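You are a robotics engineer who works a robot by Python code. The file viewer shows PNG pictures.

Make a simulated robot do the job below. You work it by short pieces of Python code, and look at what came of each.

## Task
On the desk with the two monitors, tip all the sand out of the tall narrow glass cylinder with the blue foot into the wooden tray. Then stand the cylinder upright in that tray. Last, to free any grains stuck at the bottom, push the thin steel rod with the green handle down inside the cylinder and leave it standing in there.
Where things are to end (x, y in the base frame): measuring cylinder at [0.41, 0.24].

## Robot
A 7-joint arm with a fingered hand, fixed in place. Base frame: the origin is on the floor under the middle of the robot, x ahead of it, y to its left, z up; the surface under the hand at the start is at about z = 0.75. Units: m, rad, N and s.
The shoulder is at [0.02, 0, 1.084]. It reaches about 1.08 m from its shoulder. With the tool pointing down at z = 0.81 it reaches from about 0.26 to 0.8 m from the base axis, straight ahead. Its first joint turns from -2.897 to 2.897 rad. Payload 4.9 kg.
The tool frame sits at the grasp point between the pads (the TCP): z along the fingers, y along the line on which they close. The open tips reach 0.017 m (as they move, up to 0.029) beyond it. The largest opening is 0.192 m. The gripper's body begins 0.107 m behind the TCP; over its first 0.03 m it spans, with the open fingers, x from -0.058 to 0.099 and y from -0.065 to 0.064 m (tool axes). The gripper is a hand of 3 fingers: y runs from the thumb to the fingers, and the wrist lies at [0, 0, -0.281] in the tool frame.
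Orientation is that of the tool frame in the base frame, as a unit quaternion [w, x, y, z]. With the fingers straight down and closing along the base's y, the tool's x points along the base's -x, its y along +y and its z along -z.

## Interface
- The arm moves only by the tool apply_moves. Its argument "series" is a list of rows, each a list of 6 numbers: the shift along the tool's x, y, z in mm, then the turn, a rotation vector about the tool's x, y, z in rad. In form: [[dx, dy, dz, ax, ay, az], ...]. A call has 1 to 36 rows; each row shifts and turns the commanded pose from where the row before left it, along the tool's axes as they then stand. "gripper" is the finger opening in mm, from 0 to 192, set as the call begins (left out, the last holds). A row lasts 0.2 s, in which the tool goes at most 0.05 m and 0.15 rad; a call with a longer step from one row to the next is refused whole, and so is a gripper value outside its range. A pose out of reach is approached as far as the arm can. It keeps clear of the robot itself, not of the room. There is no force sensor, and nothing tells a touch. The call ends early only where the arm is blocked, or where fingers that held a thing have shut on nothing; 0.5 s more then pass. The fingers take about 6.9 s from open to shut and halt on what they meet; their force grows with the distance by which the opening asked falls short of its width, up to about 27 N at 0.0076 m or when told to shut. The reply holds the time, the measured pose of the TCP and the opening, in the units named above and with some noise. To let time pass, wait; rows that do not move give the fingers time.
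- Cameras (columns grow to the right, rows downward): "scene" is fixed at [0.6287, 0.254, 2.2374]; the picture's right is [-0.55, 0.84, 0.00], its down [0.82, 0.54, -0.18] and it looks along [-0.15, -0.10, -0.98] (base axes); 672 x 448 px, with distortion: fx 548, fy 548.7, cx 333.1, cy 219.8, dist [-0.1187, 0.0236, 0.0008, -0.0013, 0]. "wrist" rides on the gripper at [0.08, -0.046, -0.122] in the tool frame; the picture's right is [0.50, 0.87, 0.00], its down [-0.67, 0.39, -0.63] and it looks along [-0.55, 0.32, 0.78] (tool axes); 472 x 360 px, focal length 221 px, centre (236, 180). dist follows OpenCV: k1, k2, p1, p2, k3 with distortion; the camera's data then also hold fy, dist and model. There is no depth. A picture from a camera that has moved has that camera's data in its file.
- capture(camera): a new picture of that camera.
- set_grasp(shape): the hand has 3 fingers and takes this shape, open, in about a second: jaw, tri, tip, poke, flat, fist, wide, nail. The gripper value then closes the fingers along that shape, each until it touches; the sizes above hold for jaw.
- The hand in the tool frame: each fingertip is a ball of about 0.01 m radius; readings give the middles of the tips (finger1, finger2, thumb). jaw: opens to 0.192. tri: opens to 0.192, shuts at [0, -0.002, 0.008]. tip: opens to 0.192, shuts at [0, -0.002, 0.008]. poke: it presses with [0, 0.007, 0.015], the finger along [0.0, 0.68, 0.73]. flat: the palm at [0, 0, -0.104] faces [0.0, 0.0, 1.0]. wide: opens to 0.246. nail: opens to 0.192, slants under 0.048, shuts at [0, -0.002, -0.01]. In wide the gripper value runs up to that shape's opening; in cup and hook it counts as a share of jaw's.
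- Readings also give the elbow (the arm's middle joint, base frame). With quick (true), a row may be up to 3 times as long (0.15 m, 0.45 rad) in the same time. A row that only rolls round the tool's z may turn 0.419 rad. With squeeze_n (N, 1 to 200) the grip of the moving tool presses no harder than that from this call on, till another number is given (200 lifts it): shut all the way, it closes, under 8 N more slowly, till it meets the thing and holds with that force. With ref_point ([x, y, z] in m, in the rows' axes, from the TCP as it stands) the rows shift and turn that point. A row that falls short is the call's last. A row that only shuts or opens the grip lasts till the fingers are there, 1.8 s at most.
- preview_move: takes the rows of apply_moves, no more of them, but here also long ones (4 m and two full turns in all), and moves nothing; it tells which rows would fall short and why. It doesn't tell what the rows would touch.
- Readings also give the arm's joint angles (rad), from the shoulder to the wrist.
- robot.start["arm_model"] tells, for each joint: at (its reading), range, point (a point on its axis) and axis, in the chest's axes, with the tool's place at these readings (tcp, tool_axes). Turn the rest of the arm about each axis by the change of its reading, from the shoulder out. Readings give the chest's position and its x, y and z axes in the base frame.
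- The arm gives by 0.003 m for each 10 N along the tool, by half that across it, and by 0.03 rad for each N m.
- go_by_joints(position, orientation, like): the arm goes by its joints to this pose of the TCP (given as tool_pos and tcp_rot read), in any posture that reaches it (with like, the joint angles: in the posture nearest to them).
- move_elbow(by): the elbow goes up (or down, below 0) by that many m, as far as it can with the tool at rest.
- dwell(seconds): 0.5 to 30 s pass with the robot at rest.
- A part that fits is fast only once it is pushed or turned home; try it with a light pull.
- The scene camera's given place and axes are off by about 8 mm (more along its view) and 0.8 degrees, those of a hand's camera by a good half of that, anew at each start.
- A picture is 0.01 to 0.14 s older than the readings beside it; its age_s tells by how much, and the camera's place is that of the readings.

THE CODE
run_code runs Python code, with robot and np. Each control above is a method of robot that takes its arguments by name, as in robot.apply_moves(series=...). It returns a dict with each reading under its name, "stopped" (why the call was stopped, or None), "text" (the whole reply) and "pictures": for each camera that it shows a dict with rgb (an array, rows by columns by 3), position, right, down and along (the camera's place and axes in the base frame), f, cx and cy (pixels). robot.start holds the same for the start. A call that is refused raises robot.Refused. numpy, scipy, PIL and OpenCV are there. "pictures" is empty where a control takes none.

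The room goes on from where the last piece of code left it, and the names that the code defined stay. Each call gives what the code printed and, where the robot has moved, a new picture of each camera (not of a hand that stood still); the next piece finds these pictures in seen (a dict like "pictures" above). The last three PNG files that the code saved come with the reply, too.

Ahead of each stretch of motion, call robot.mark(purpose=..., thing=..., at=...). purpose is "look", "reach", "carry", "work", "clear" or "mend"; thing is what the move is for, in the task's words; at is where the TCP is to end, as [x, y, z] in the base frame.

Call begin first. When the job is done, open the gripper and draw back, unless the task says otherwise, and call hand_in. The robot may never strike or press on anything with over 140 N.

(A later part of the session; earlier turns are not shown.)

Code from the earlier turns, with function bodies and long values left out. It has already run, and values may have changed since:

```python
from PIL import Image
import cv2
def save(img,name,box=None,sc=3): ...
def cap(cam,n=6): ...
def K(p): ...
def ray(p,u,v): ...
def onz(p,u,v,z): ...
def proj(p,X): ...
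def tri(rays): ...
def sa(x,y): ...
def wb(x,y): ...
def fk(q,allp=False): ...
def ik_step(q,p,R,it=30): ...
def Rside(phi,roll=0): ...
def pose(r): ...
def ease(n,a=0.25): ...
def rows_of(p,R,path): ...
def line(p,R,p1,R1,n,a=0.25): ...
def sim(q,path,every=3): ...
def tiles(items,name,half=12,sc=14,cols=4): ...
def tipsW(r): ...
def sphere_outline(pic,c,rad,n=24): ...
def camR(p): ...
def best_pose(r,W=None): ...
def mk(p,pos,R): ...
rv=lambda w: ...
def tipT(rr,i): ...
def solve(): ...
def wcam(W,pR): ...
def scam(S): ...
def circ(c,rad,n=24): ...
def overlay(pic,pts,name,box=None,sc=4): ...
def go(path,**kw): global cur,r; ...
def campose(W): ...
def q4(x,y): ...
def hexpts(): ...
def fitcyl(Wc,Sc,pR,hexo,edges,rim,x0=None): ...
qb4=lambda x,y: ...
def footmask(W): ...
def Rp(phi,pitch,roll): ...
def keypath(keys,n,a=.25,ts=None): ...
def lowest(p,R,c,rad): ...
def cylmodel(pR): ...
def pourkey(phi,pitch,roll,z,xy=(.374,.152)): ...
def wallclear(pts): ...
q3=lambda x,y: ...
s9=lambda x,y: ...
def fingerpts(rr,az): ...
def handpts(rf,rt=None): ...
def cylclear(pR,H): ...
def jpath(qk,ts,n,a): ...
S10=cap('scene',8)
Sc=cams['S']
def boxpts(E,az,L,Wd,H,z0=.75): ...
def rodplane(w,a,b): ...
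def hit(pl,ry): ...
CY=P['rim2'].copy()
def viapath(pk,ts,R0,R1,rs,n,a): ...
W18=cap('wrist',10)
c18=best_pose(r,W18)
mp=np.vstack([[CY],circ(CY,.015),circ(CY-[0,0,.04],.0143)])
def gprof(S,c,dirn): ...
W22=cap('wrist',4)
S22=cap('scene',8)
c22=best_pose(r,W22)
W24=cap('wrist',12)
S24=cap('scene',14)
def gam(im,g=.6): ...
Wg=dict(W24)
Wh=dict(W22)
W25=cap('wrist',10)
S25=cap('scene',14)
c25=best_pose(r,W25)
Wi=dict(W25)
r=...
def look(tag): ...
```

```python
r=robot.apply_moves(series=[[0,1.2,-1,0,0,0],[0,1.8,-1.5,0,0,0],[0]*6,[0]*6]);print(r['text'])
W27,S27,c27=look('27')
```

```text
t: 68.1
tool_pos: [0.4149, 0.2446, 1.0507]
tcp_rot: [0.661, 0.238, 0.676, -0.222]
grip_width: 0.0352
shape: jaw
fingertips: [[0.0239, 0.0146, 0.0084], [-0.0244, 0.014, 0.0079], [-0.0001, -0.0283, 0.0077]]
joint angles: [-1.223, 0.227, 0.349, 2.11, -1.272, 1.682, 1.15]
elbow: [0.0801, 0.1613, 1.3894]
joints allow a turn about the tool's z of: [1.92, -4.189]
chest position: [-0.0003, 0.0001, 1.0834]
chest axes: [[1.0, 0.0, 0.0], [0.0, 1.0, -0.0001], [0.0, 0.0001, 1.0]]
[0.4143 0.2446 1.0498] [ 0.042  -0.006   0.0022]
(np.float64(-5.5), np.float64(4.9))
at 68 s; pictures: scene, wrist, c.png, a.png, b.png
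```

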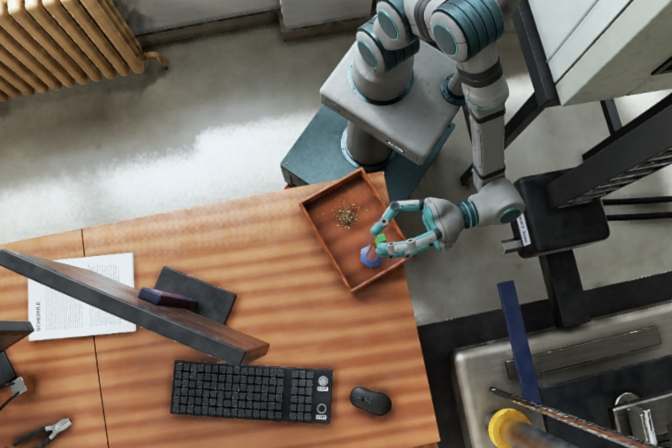

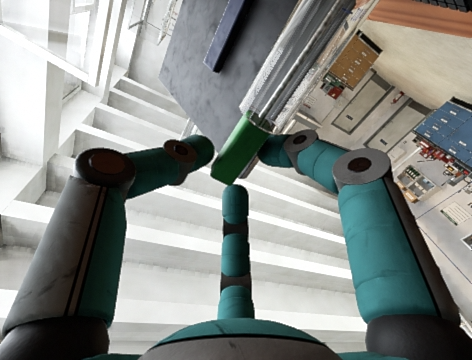

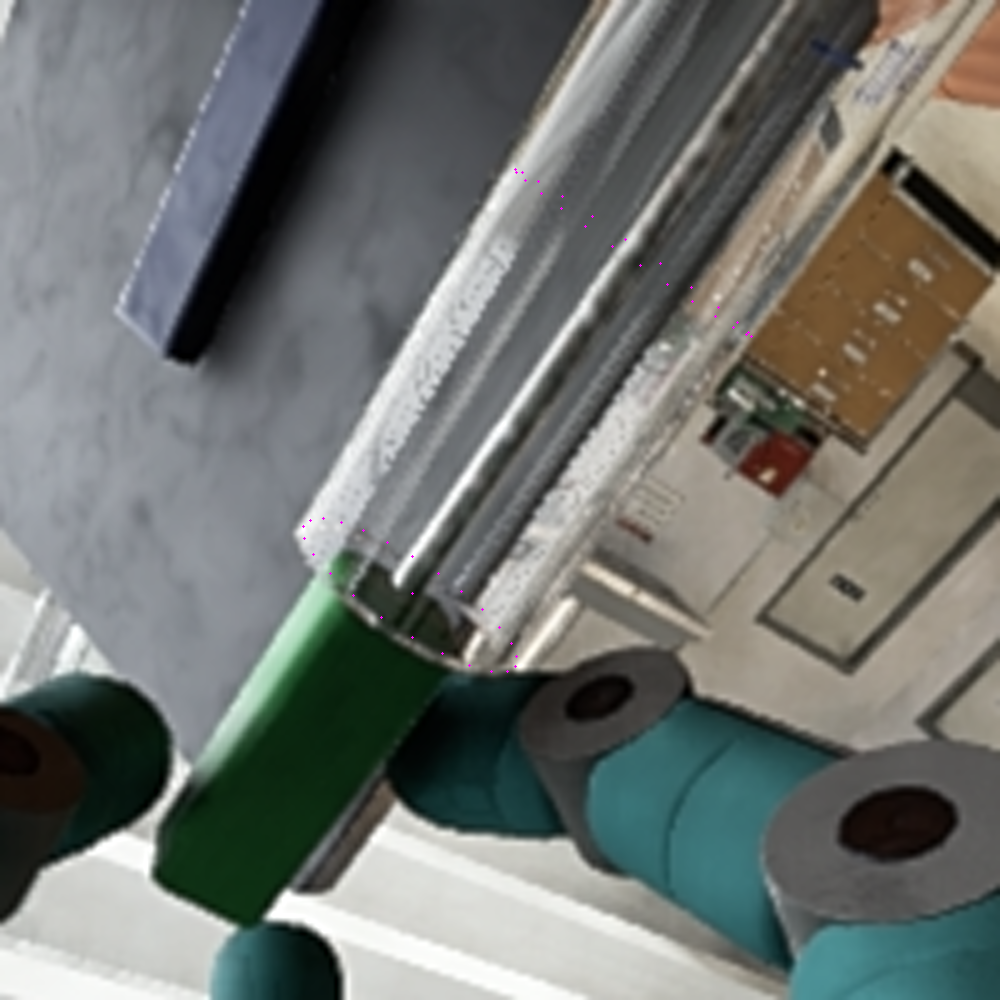

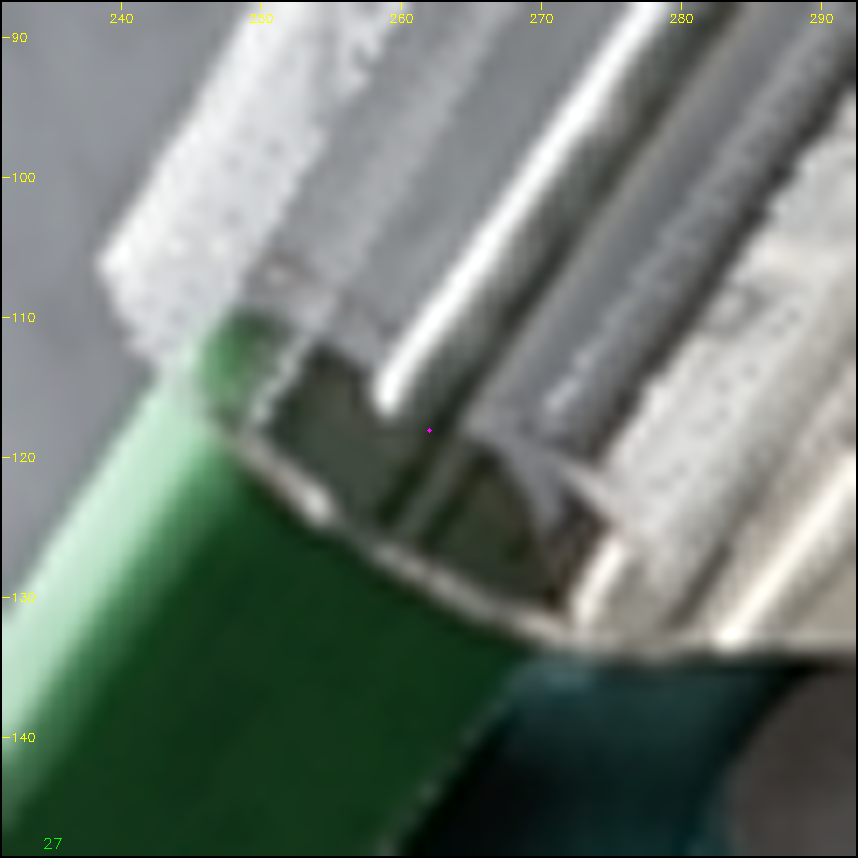

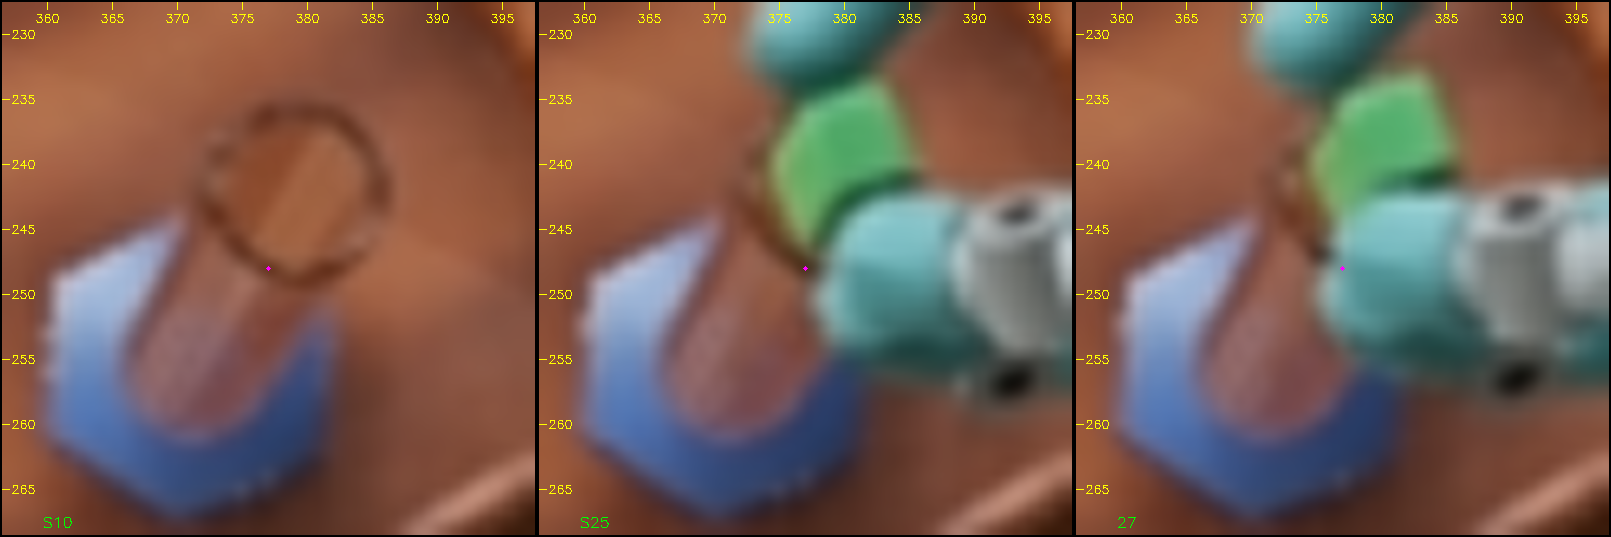

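```python
cur=c27
a0=cur[1].T@(CY-cur[0]);a1=np.array([.049,-.0075,-.007])
path=[]
for s_ in ease(8,.5):
    R_=rv([0,0,np.radians(-22)*s_])@cur[1];k=min(1,s_*1.5);path.append((CY-R_@(a0+(a1-a0)*k),R_))
robot.mark(purpose='mend',thing='green handle caught on the rim of the cylinder',at=path[-1][0].round(3).tolist())
go(path+path[-1:])
W28,S28,c28=look('28')
```

```text
t: 70.1
tool_pos: [0.4211, 0.2358, 1.0565]
tcp_rot: [0.606, 0.362, 0.619, -0.344]
grip_width: 0.0352
shape: jaw
fingertips: [[0.0239, 0.0146, 0.0084], [-0.0244, 0.014, 0.0079], [-0.0001, -0.0283, 0.0077]]
joint angles: [-1.136, 0.436, 0.29, 1.815, -1.03, 1.878, 1.079]
elbow: [0.1162, 0.2036, 1.3582]
joints allow a turn about the tool's z of: [1.92, -4.014]
chest position: [-0.0003, 0.0001, 1.0834]
chest axes: [[1.0, 0.0, 0.0], [0.0, 1.0, -0.0001], [0.0, 0.0001, 1.0]]
aim [0.4218 0.2358 1.0565] meas [0.4215 0.2359 1.0567] rot err [-0.001   0.0004  0.0011]
[0.4215 0.236  1.0565] [ 0.0489 -0.0073 -0.0068]
(np.float64(-4.8), np.float64(9.0))
at 70 s; pictures: scene, wrist, c.png, a.png, b.png
```

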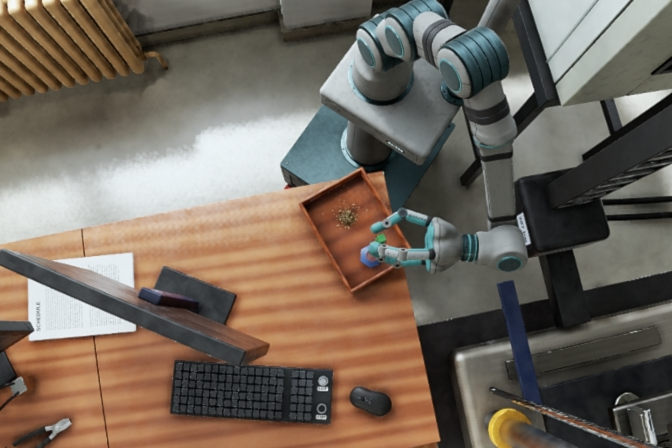

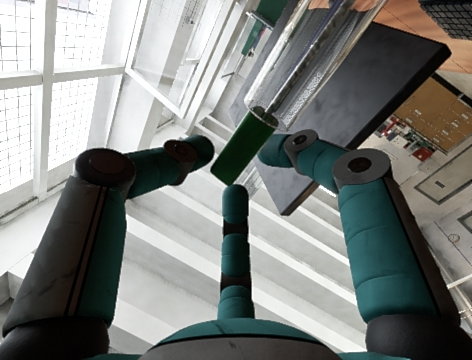

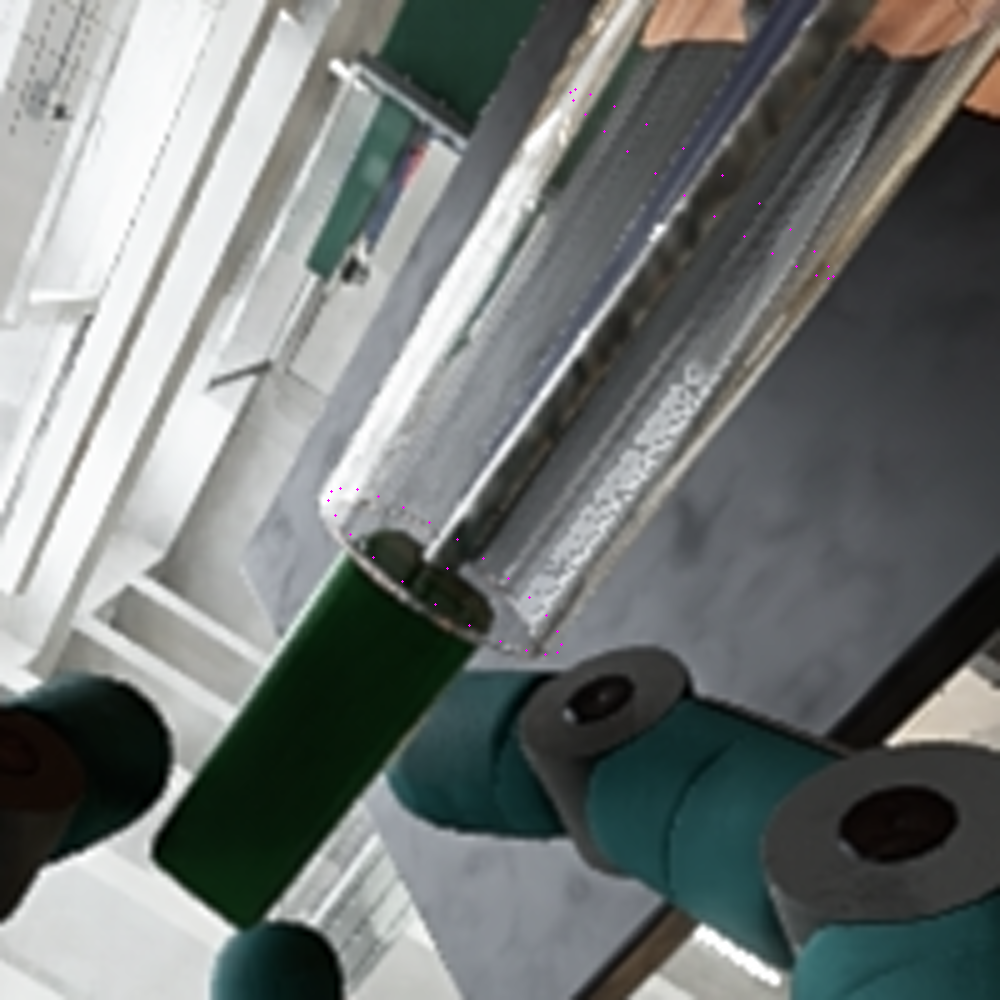

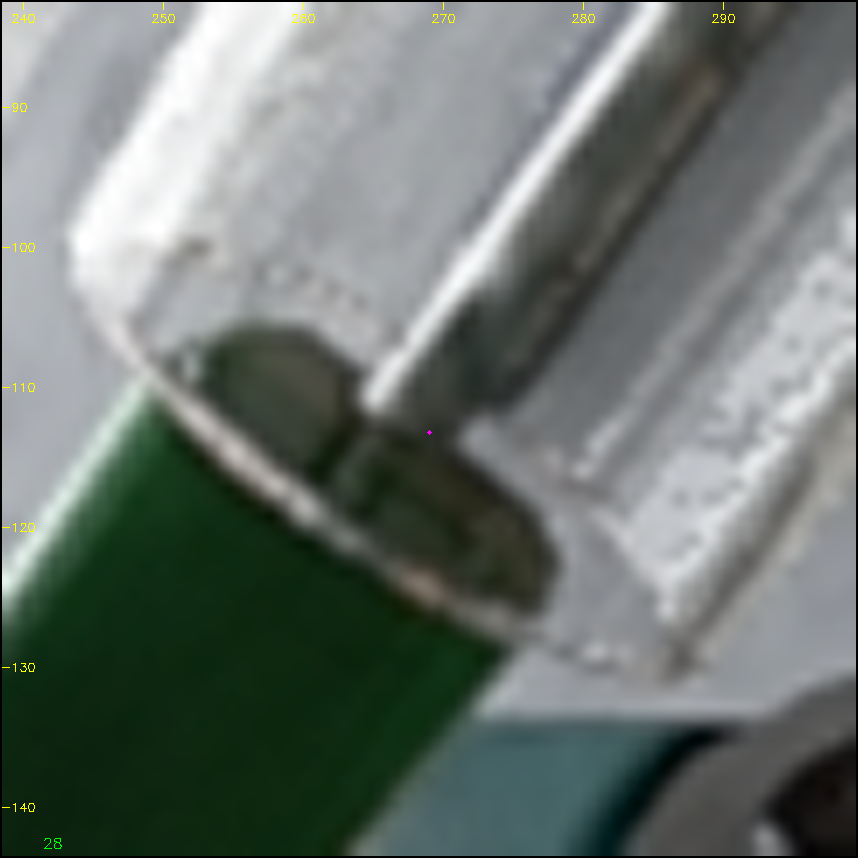

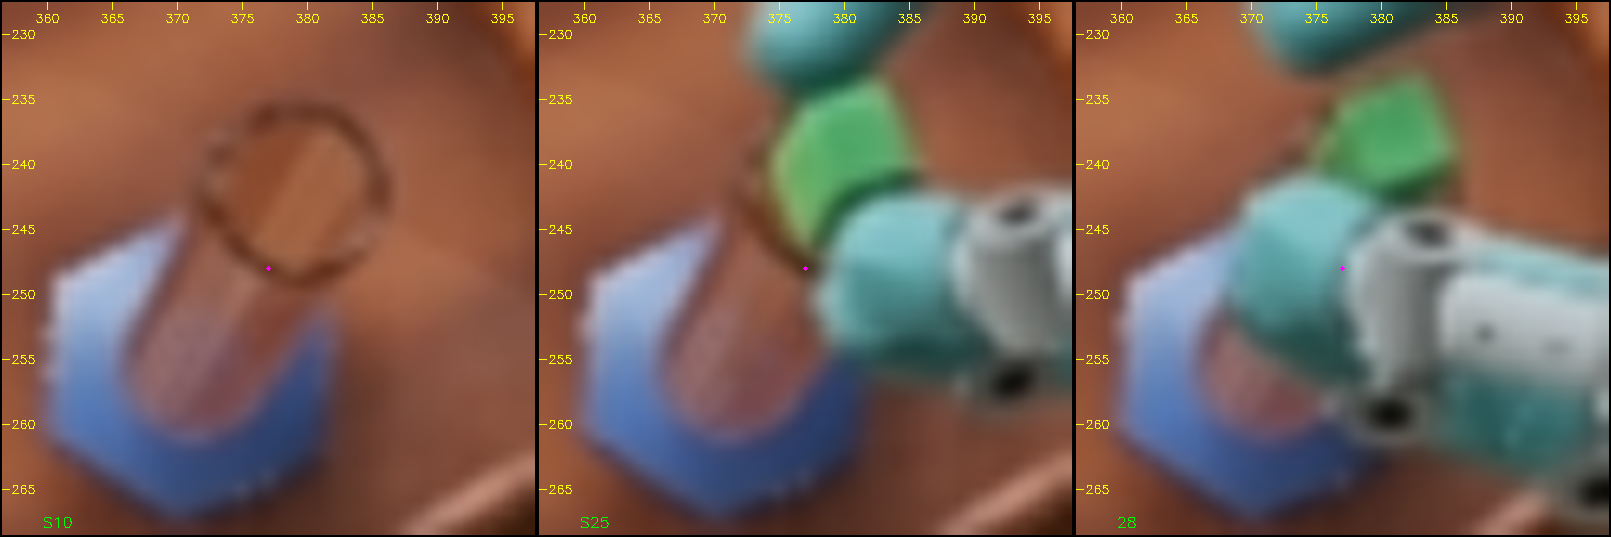

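```python
r=robot.apply_moves(series=[[0,-3,0,0,0,0],[0,-1.8,-1.5,0,0,0],[0,-1.5,-1.8,0,0,0],[0]*6]);print(r['text'])
W29,S29,c29=look('29')
```

```text
t: 71.0
tool_pos: [0.4164, 0.2352, 1.0552]
tcp_rot: [0.607, 0.361, 0.619, -0.344]
grip_width: 0.0352
shape: jaw
fingertips: [[0.0239, 0.0146, 0.0084], [-0.0244, 0.014, 0.0079], [-0.0001, -0.0283, 0.0077]]
joint angles: [-1.148, 0.426, 0.293, 1.827, -1.021, 1.878, 1.087]
elbow: [0.1124, 0.2029, 1.3565]
joints allow a turn about the tool's z of: [1.92, -4.014]
chest position: [-0.0003, 0.0001, 1.0834]
chest axes: [[1.0, 0.0, 0.0], [0.0, 1.0, -0.0001], [0.0, 0.0001, 1.0]]
[0.416  0.2354 1.0559] [ 0.0484 -0.0022 -0.0046]
(np.float64(-5.1), np.float64(9.0))
at 71 s; pictures: scene, wrist, c.png, a.png, b.png
```

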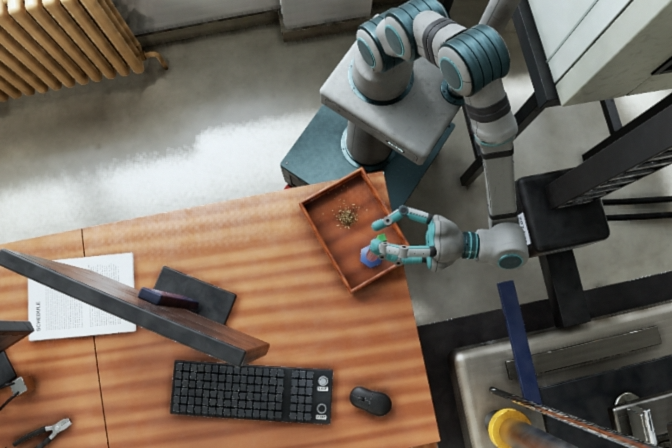

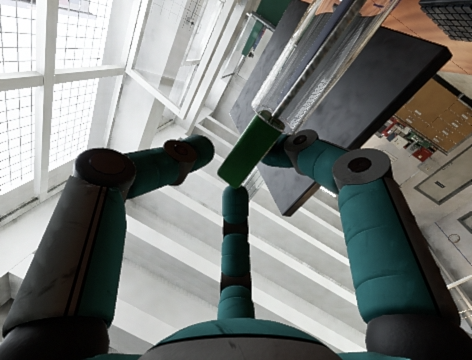

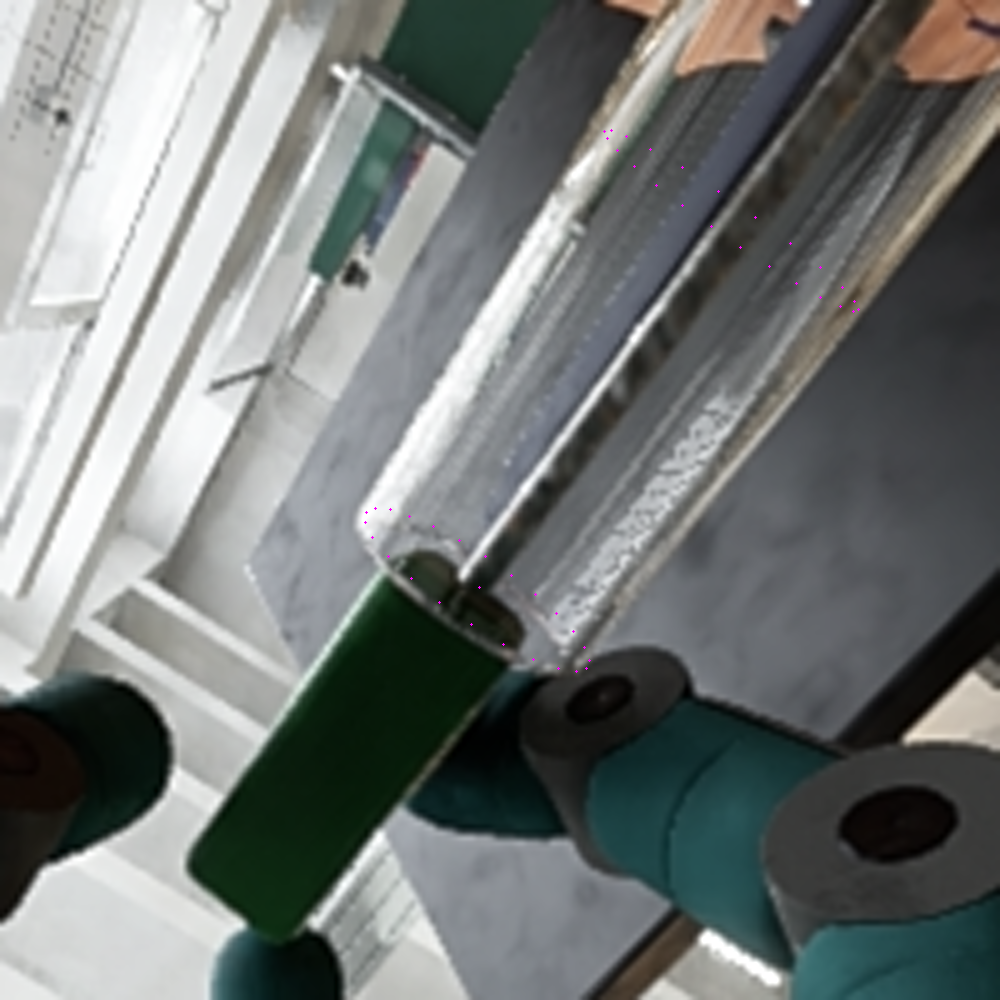

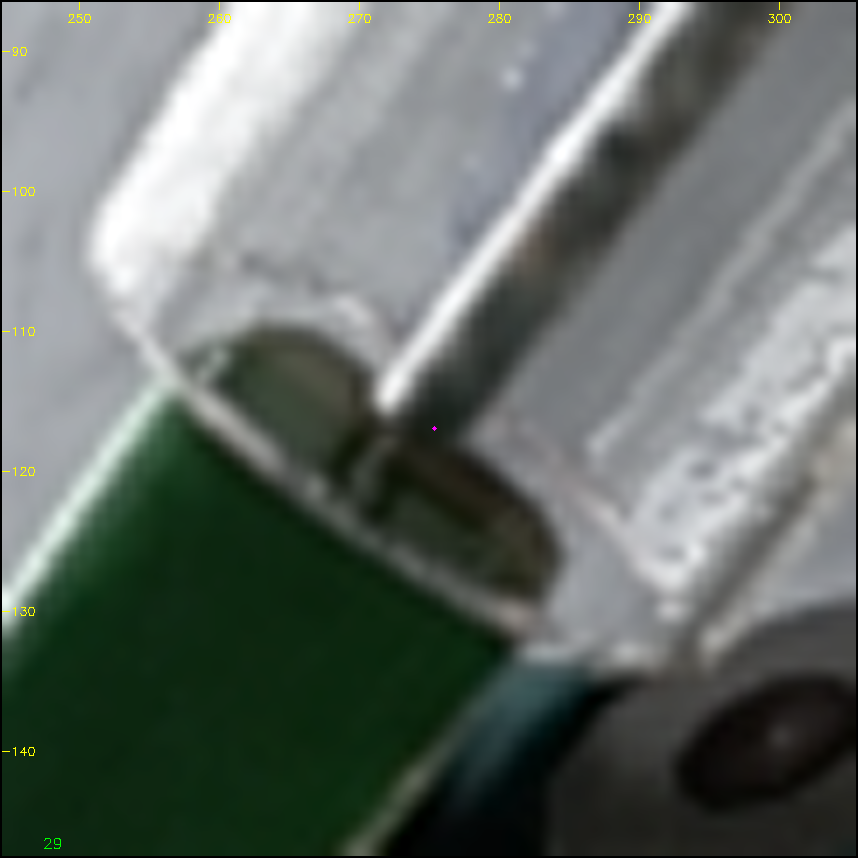

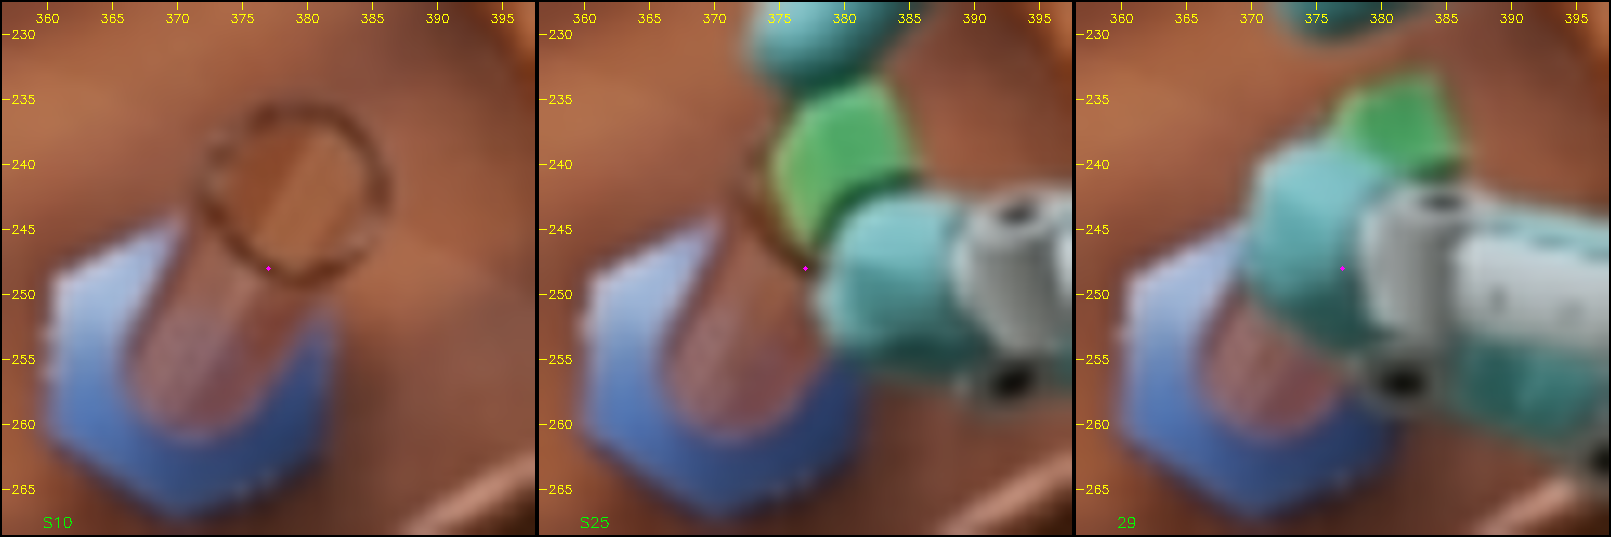

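```python
r=robot.apply_moves(series=[[0,-1,-.8,0,0,0],[0,-.9,-.8,0,0,0],[0]*6]);print(r['text'])
W30,S30,c30=look('30')
```

```text
t: 71.9
tool_pos: [0.4125, 0.2368, 1.0558]
tcp_rot: [0.606, 0.362, 0.619, -0.344]
grip_width: 0.0352
shape: jaw
fingertips: [[0.0239, 0.0146, 0.0084], [-0.0244, 0.014, 0.0079], [-0.0001, -0.0283, 0.0077]]
joint angles: [-1.154, 0.428, 0.295, 1.826, -1.014, 1.881, 1.089]
elbow: [0.1127, 0.2041, 1.3612]
joints allow a turn about the tool's z of: [1.92, -4.014]
chest position: [-0.0003, 0.0001, 1.0834]
chest axes: [[1.0, 0.0, 0.0], [0.0, 1.0, -0.0001], [0.0, 0.0001, 1.0]]
[0.4129 0.2368 1.0549] [ 0.0473 -0.0001 -0.0018]
(np.float64(-6.2), np.float64(9.0))
at 72 s; pictures: scene, wrist, c.png, a.png, b.png
```

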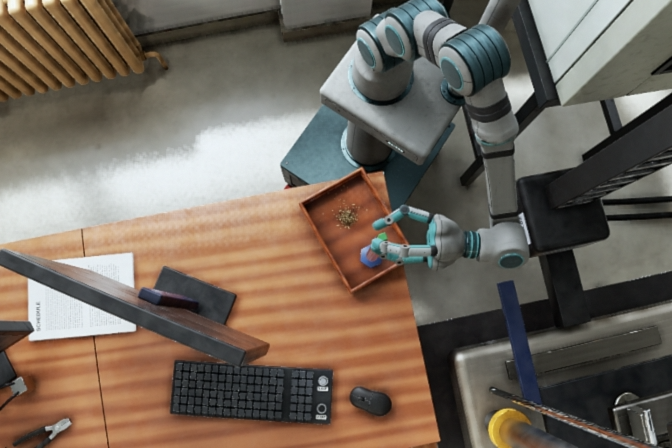

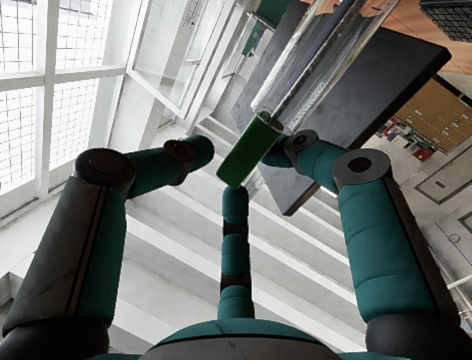

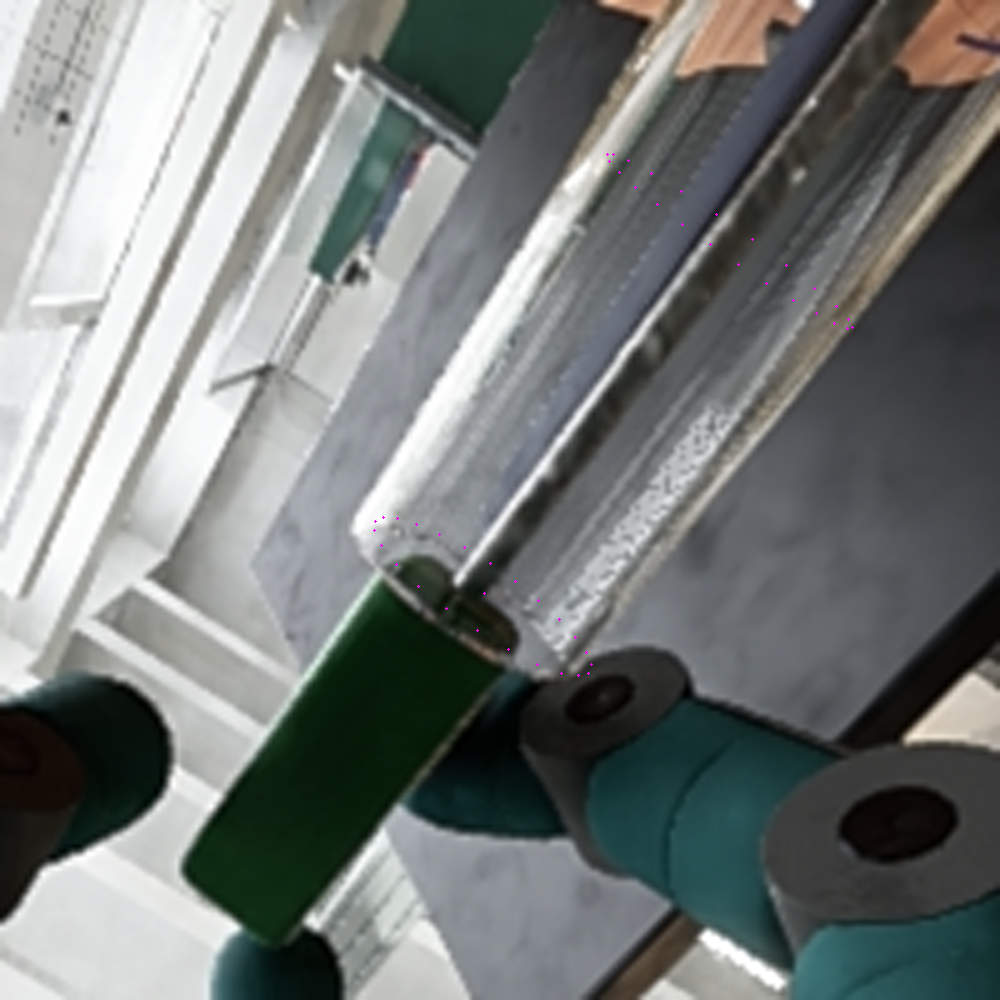

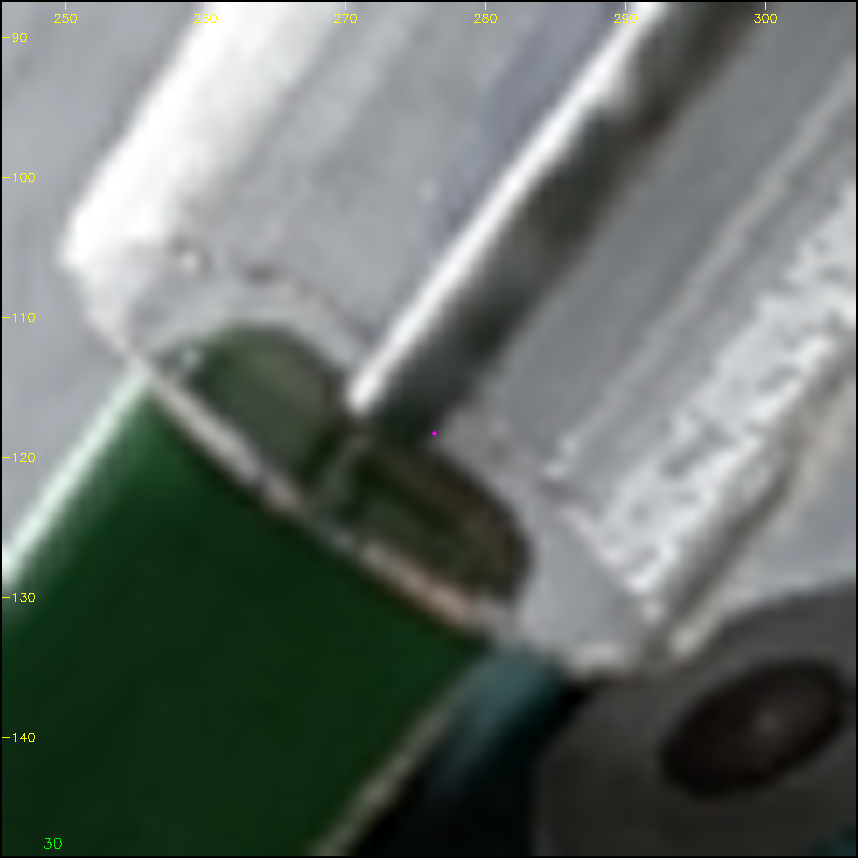

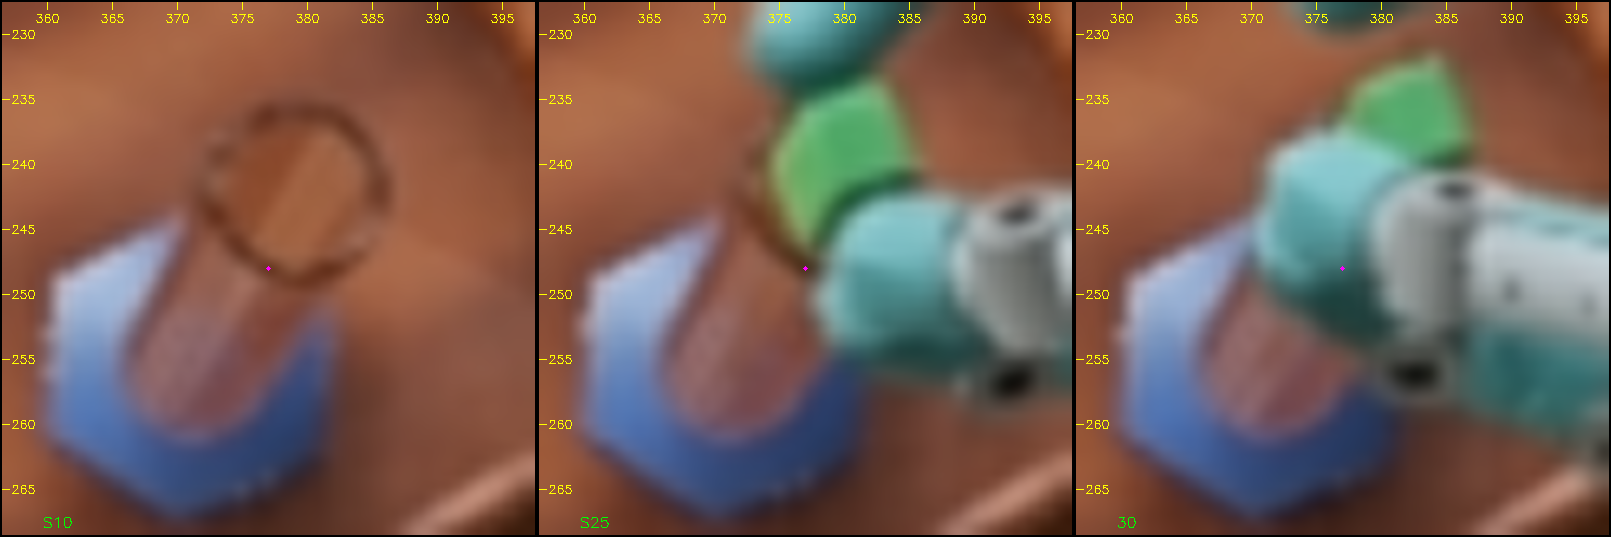

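```python
r=robot.apply_moves(series=[[0,1,.8,0,0,0],[0,1.2,.8,0,0,0],[0,2,0,0,0,0],[0,2,0,0,0,0],[0]*6,[0]*6]);print(r['text'])
W31,S31,c31=look('31')
```

```text
t: 73.2
tool_pos: [0.4181, 0.2383, 1.057]
tcp_rot: [0.607, 0.361, 0.619, -0.344]
grip_width: 0.0352
shape: jaw
fingertips: [[0.0239, 0.0146, 0.0084], [-0.0244, 0.014, 0.0079], [-0.0001, -0.0283, 0.0077]]
joint angles: [-1.143, 0.436, 0.291, 1.815, -1.025, 1.88, 1.08]
elbow: [0.1156, 0.2078, 1.3584]
joints allow a turn about the tool's z of: [1.92, -4.014]
chest position: [-0.0003, 0.0001, 1.0834]
chest axes: [[1.0, 0.0, 0.0], [0.0, 1.0, -0.0001], [0.0, 0.0001, 1.0]]
[0.4188 0.2376 1.056 ] [ 0.0484 -0.0057 -0.0041]
(np.float64(-5.1), np.float64(9.0))
at 73 s; pictures: scene, wrist, c.png, a.png, b.png
```

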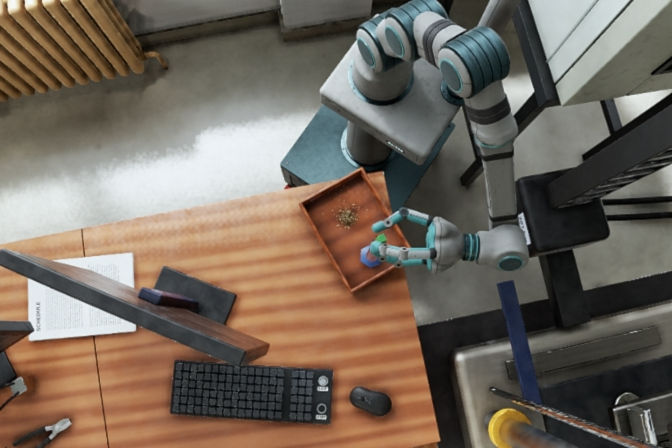

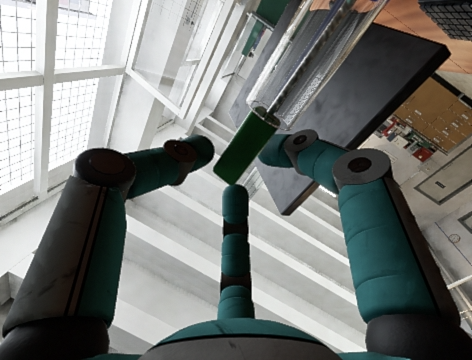

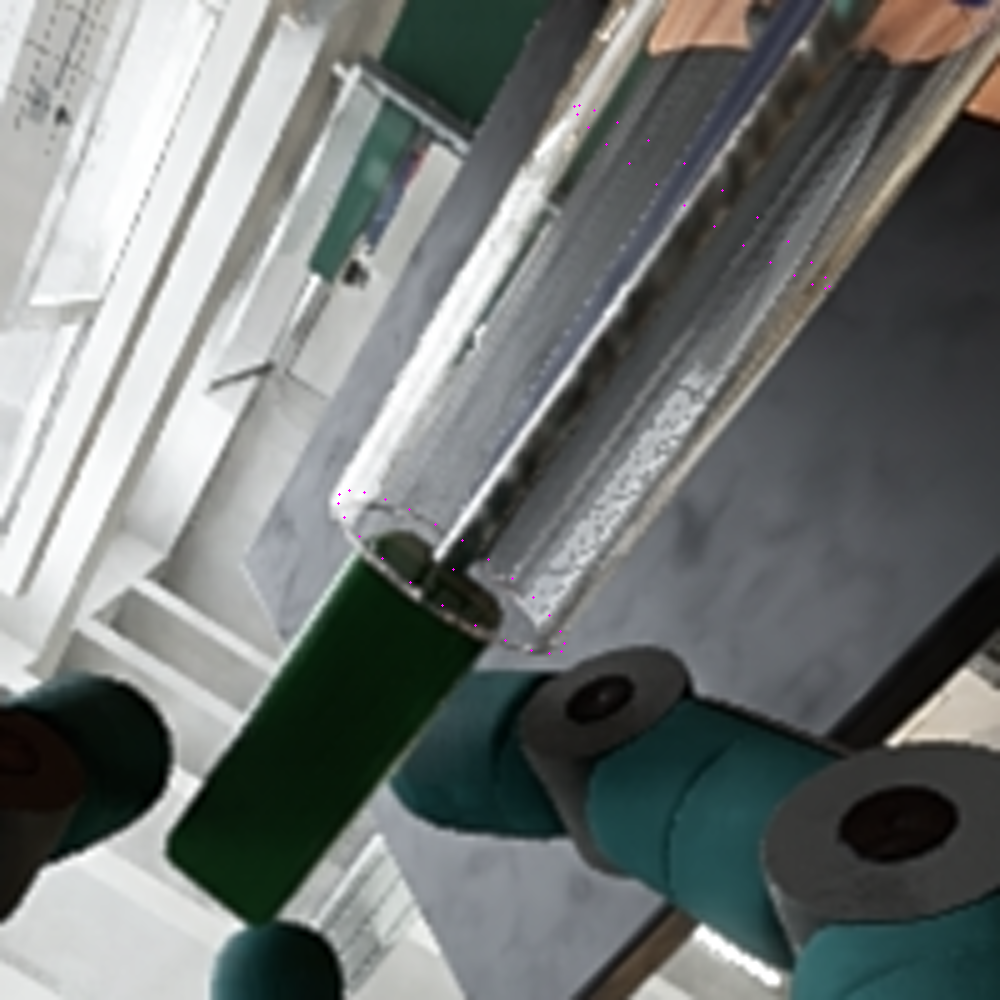

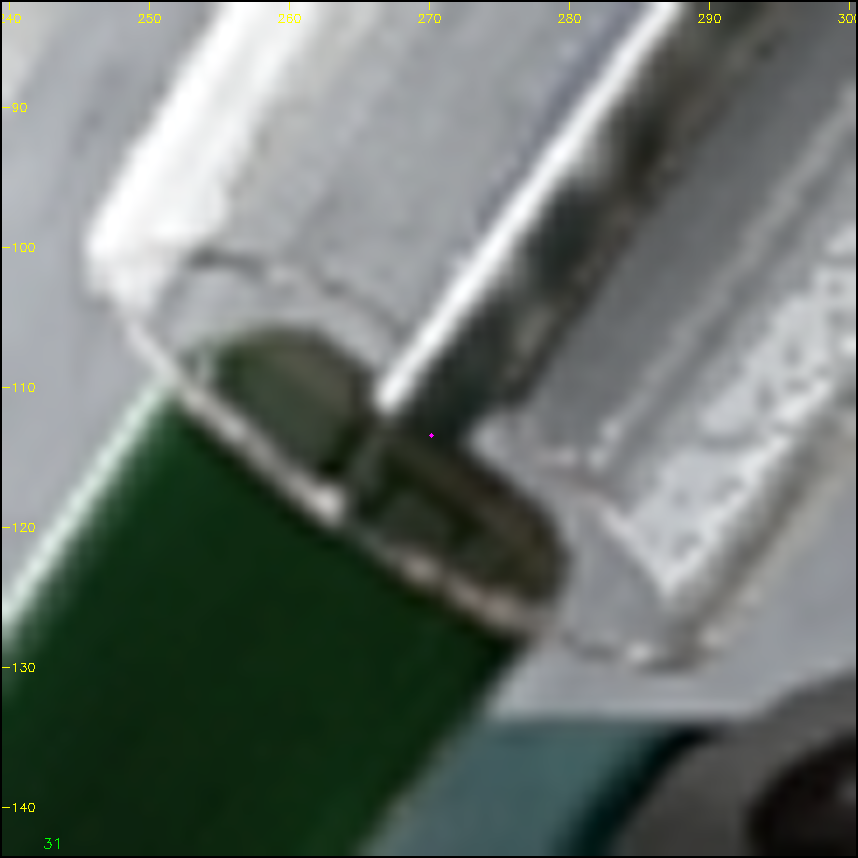

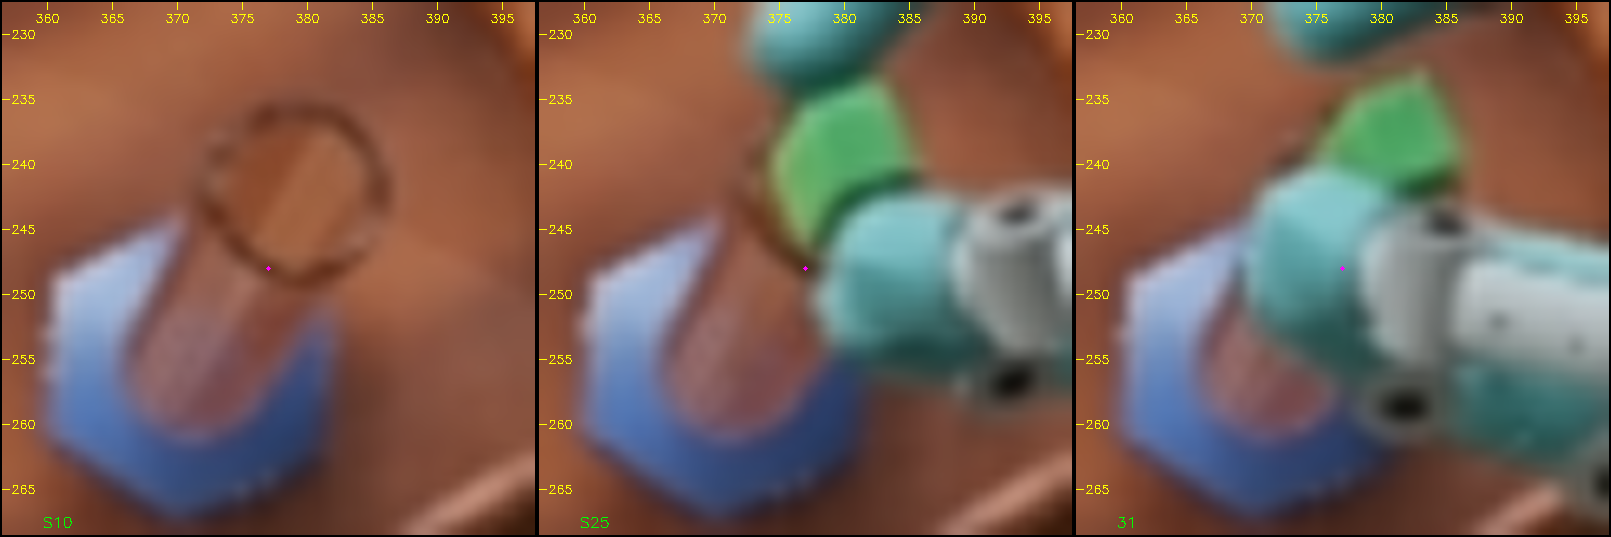

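```python
def unwarp(W,c,half=.02,z0=.056,z1=-.066,res=.0001):
    w=wcam(W,c);v=CY-w['position'];v[2]=0;D=np.linalg.norm(v);v/=D;n=np.array([-v[1],v[0],0])
    a=np.arange(-half,half,res);b=np.arange(z0,z1,-res*1.3)
    A,B=np.meshgrid(a,b);pts=CY+A[...,None]*n+B[...,None]*np.array([0,0,1.])
    uv=proj(w,pts.reshape(-1,3)).reshape(*A.shape,2).astype(np.float32)
    return cv2.remap(W['rgb'],uv[...,0],uv[...,1],cv2.INTER_CUBIC),a,b,np.degrees(np.arctan2(n[1],n[0])),D
ims=[]
for nm,W,c in [('18',W18,c18),('22',W22,c22),('25',W25,c25),('27',W27,c27),('28',W28,c28),('30',W30,c30),('31',W31,c31)]:
    im,a,b,naz,D=unwarp(W,c);g=im.astype(float).mean(2);pts=[]
    for i in np.where((b<-.004)&(g[:,200]>0)&(g[:,130]>0))[0][:-6]:
        m=(a>-.0055)&(a<.004);row=g[i][m];wt=np.clip(row-(row.max()*.85),0,None);pts.append((b[i],(a[m]*wt).sum()/wt.sum()))
    pts=np.array(pts);k=np.polyfit(-pts[:,0],pts[:,1],1)
    for _ in range(3):
        e=pts[:,1]-np.polyval(k,-pts[:,0]);ok=np.abs(e)<max(.0002,2*np.median(np.abs(e)));k=np.polyfit(-pts[ok,0],pts[ok,1],1)
    print(nm,'n az %.0f D %.3f slope*170mm = %.1f'%(naz,D,k[0]*170))
    im=gam(im,.85).copy()
    for x in range(0,400,50): cv2.line(im,(x,425),(x,437),(255,0,255),1)
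    cv2.putText(im,nm,(5,20),0,.7,(255,0,0),2);ims.append(im)
Image.fromarray(np.hstack(ims[:4])).save('a.png');Image.fromarray(np.hstack(ims[4:])).save('b.png')
```

```text
18 n az 68 D 0.139 slope*170mm = -1.0
22 n az 68 D 0.136 slope*170mm = 6.2
25 n az 68 D 0.138 slope*170mm = 4.4
27 n az 70 D 0.132 slope*170mm = 5.3
28 n az 49 D 0.123 slope*170mm = 7.9
30 n az 51 D 0.130 slope*170mm = 7.3
31 n az 49 D 0.126 slope*170mm = 6.3
at 73 s; pictures: a.png, b.png
```

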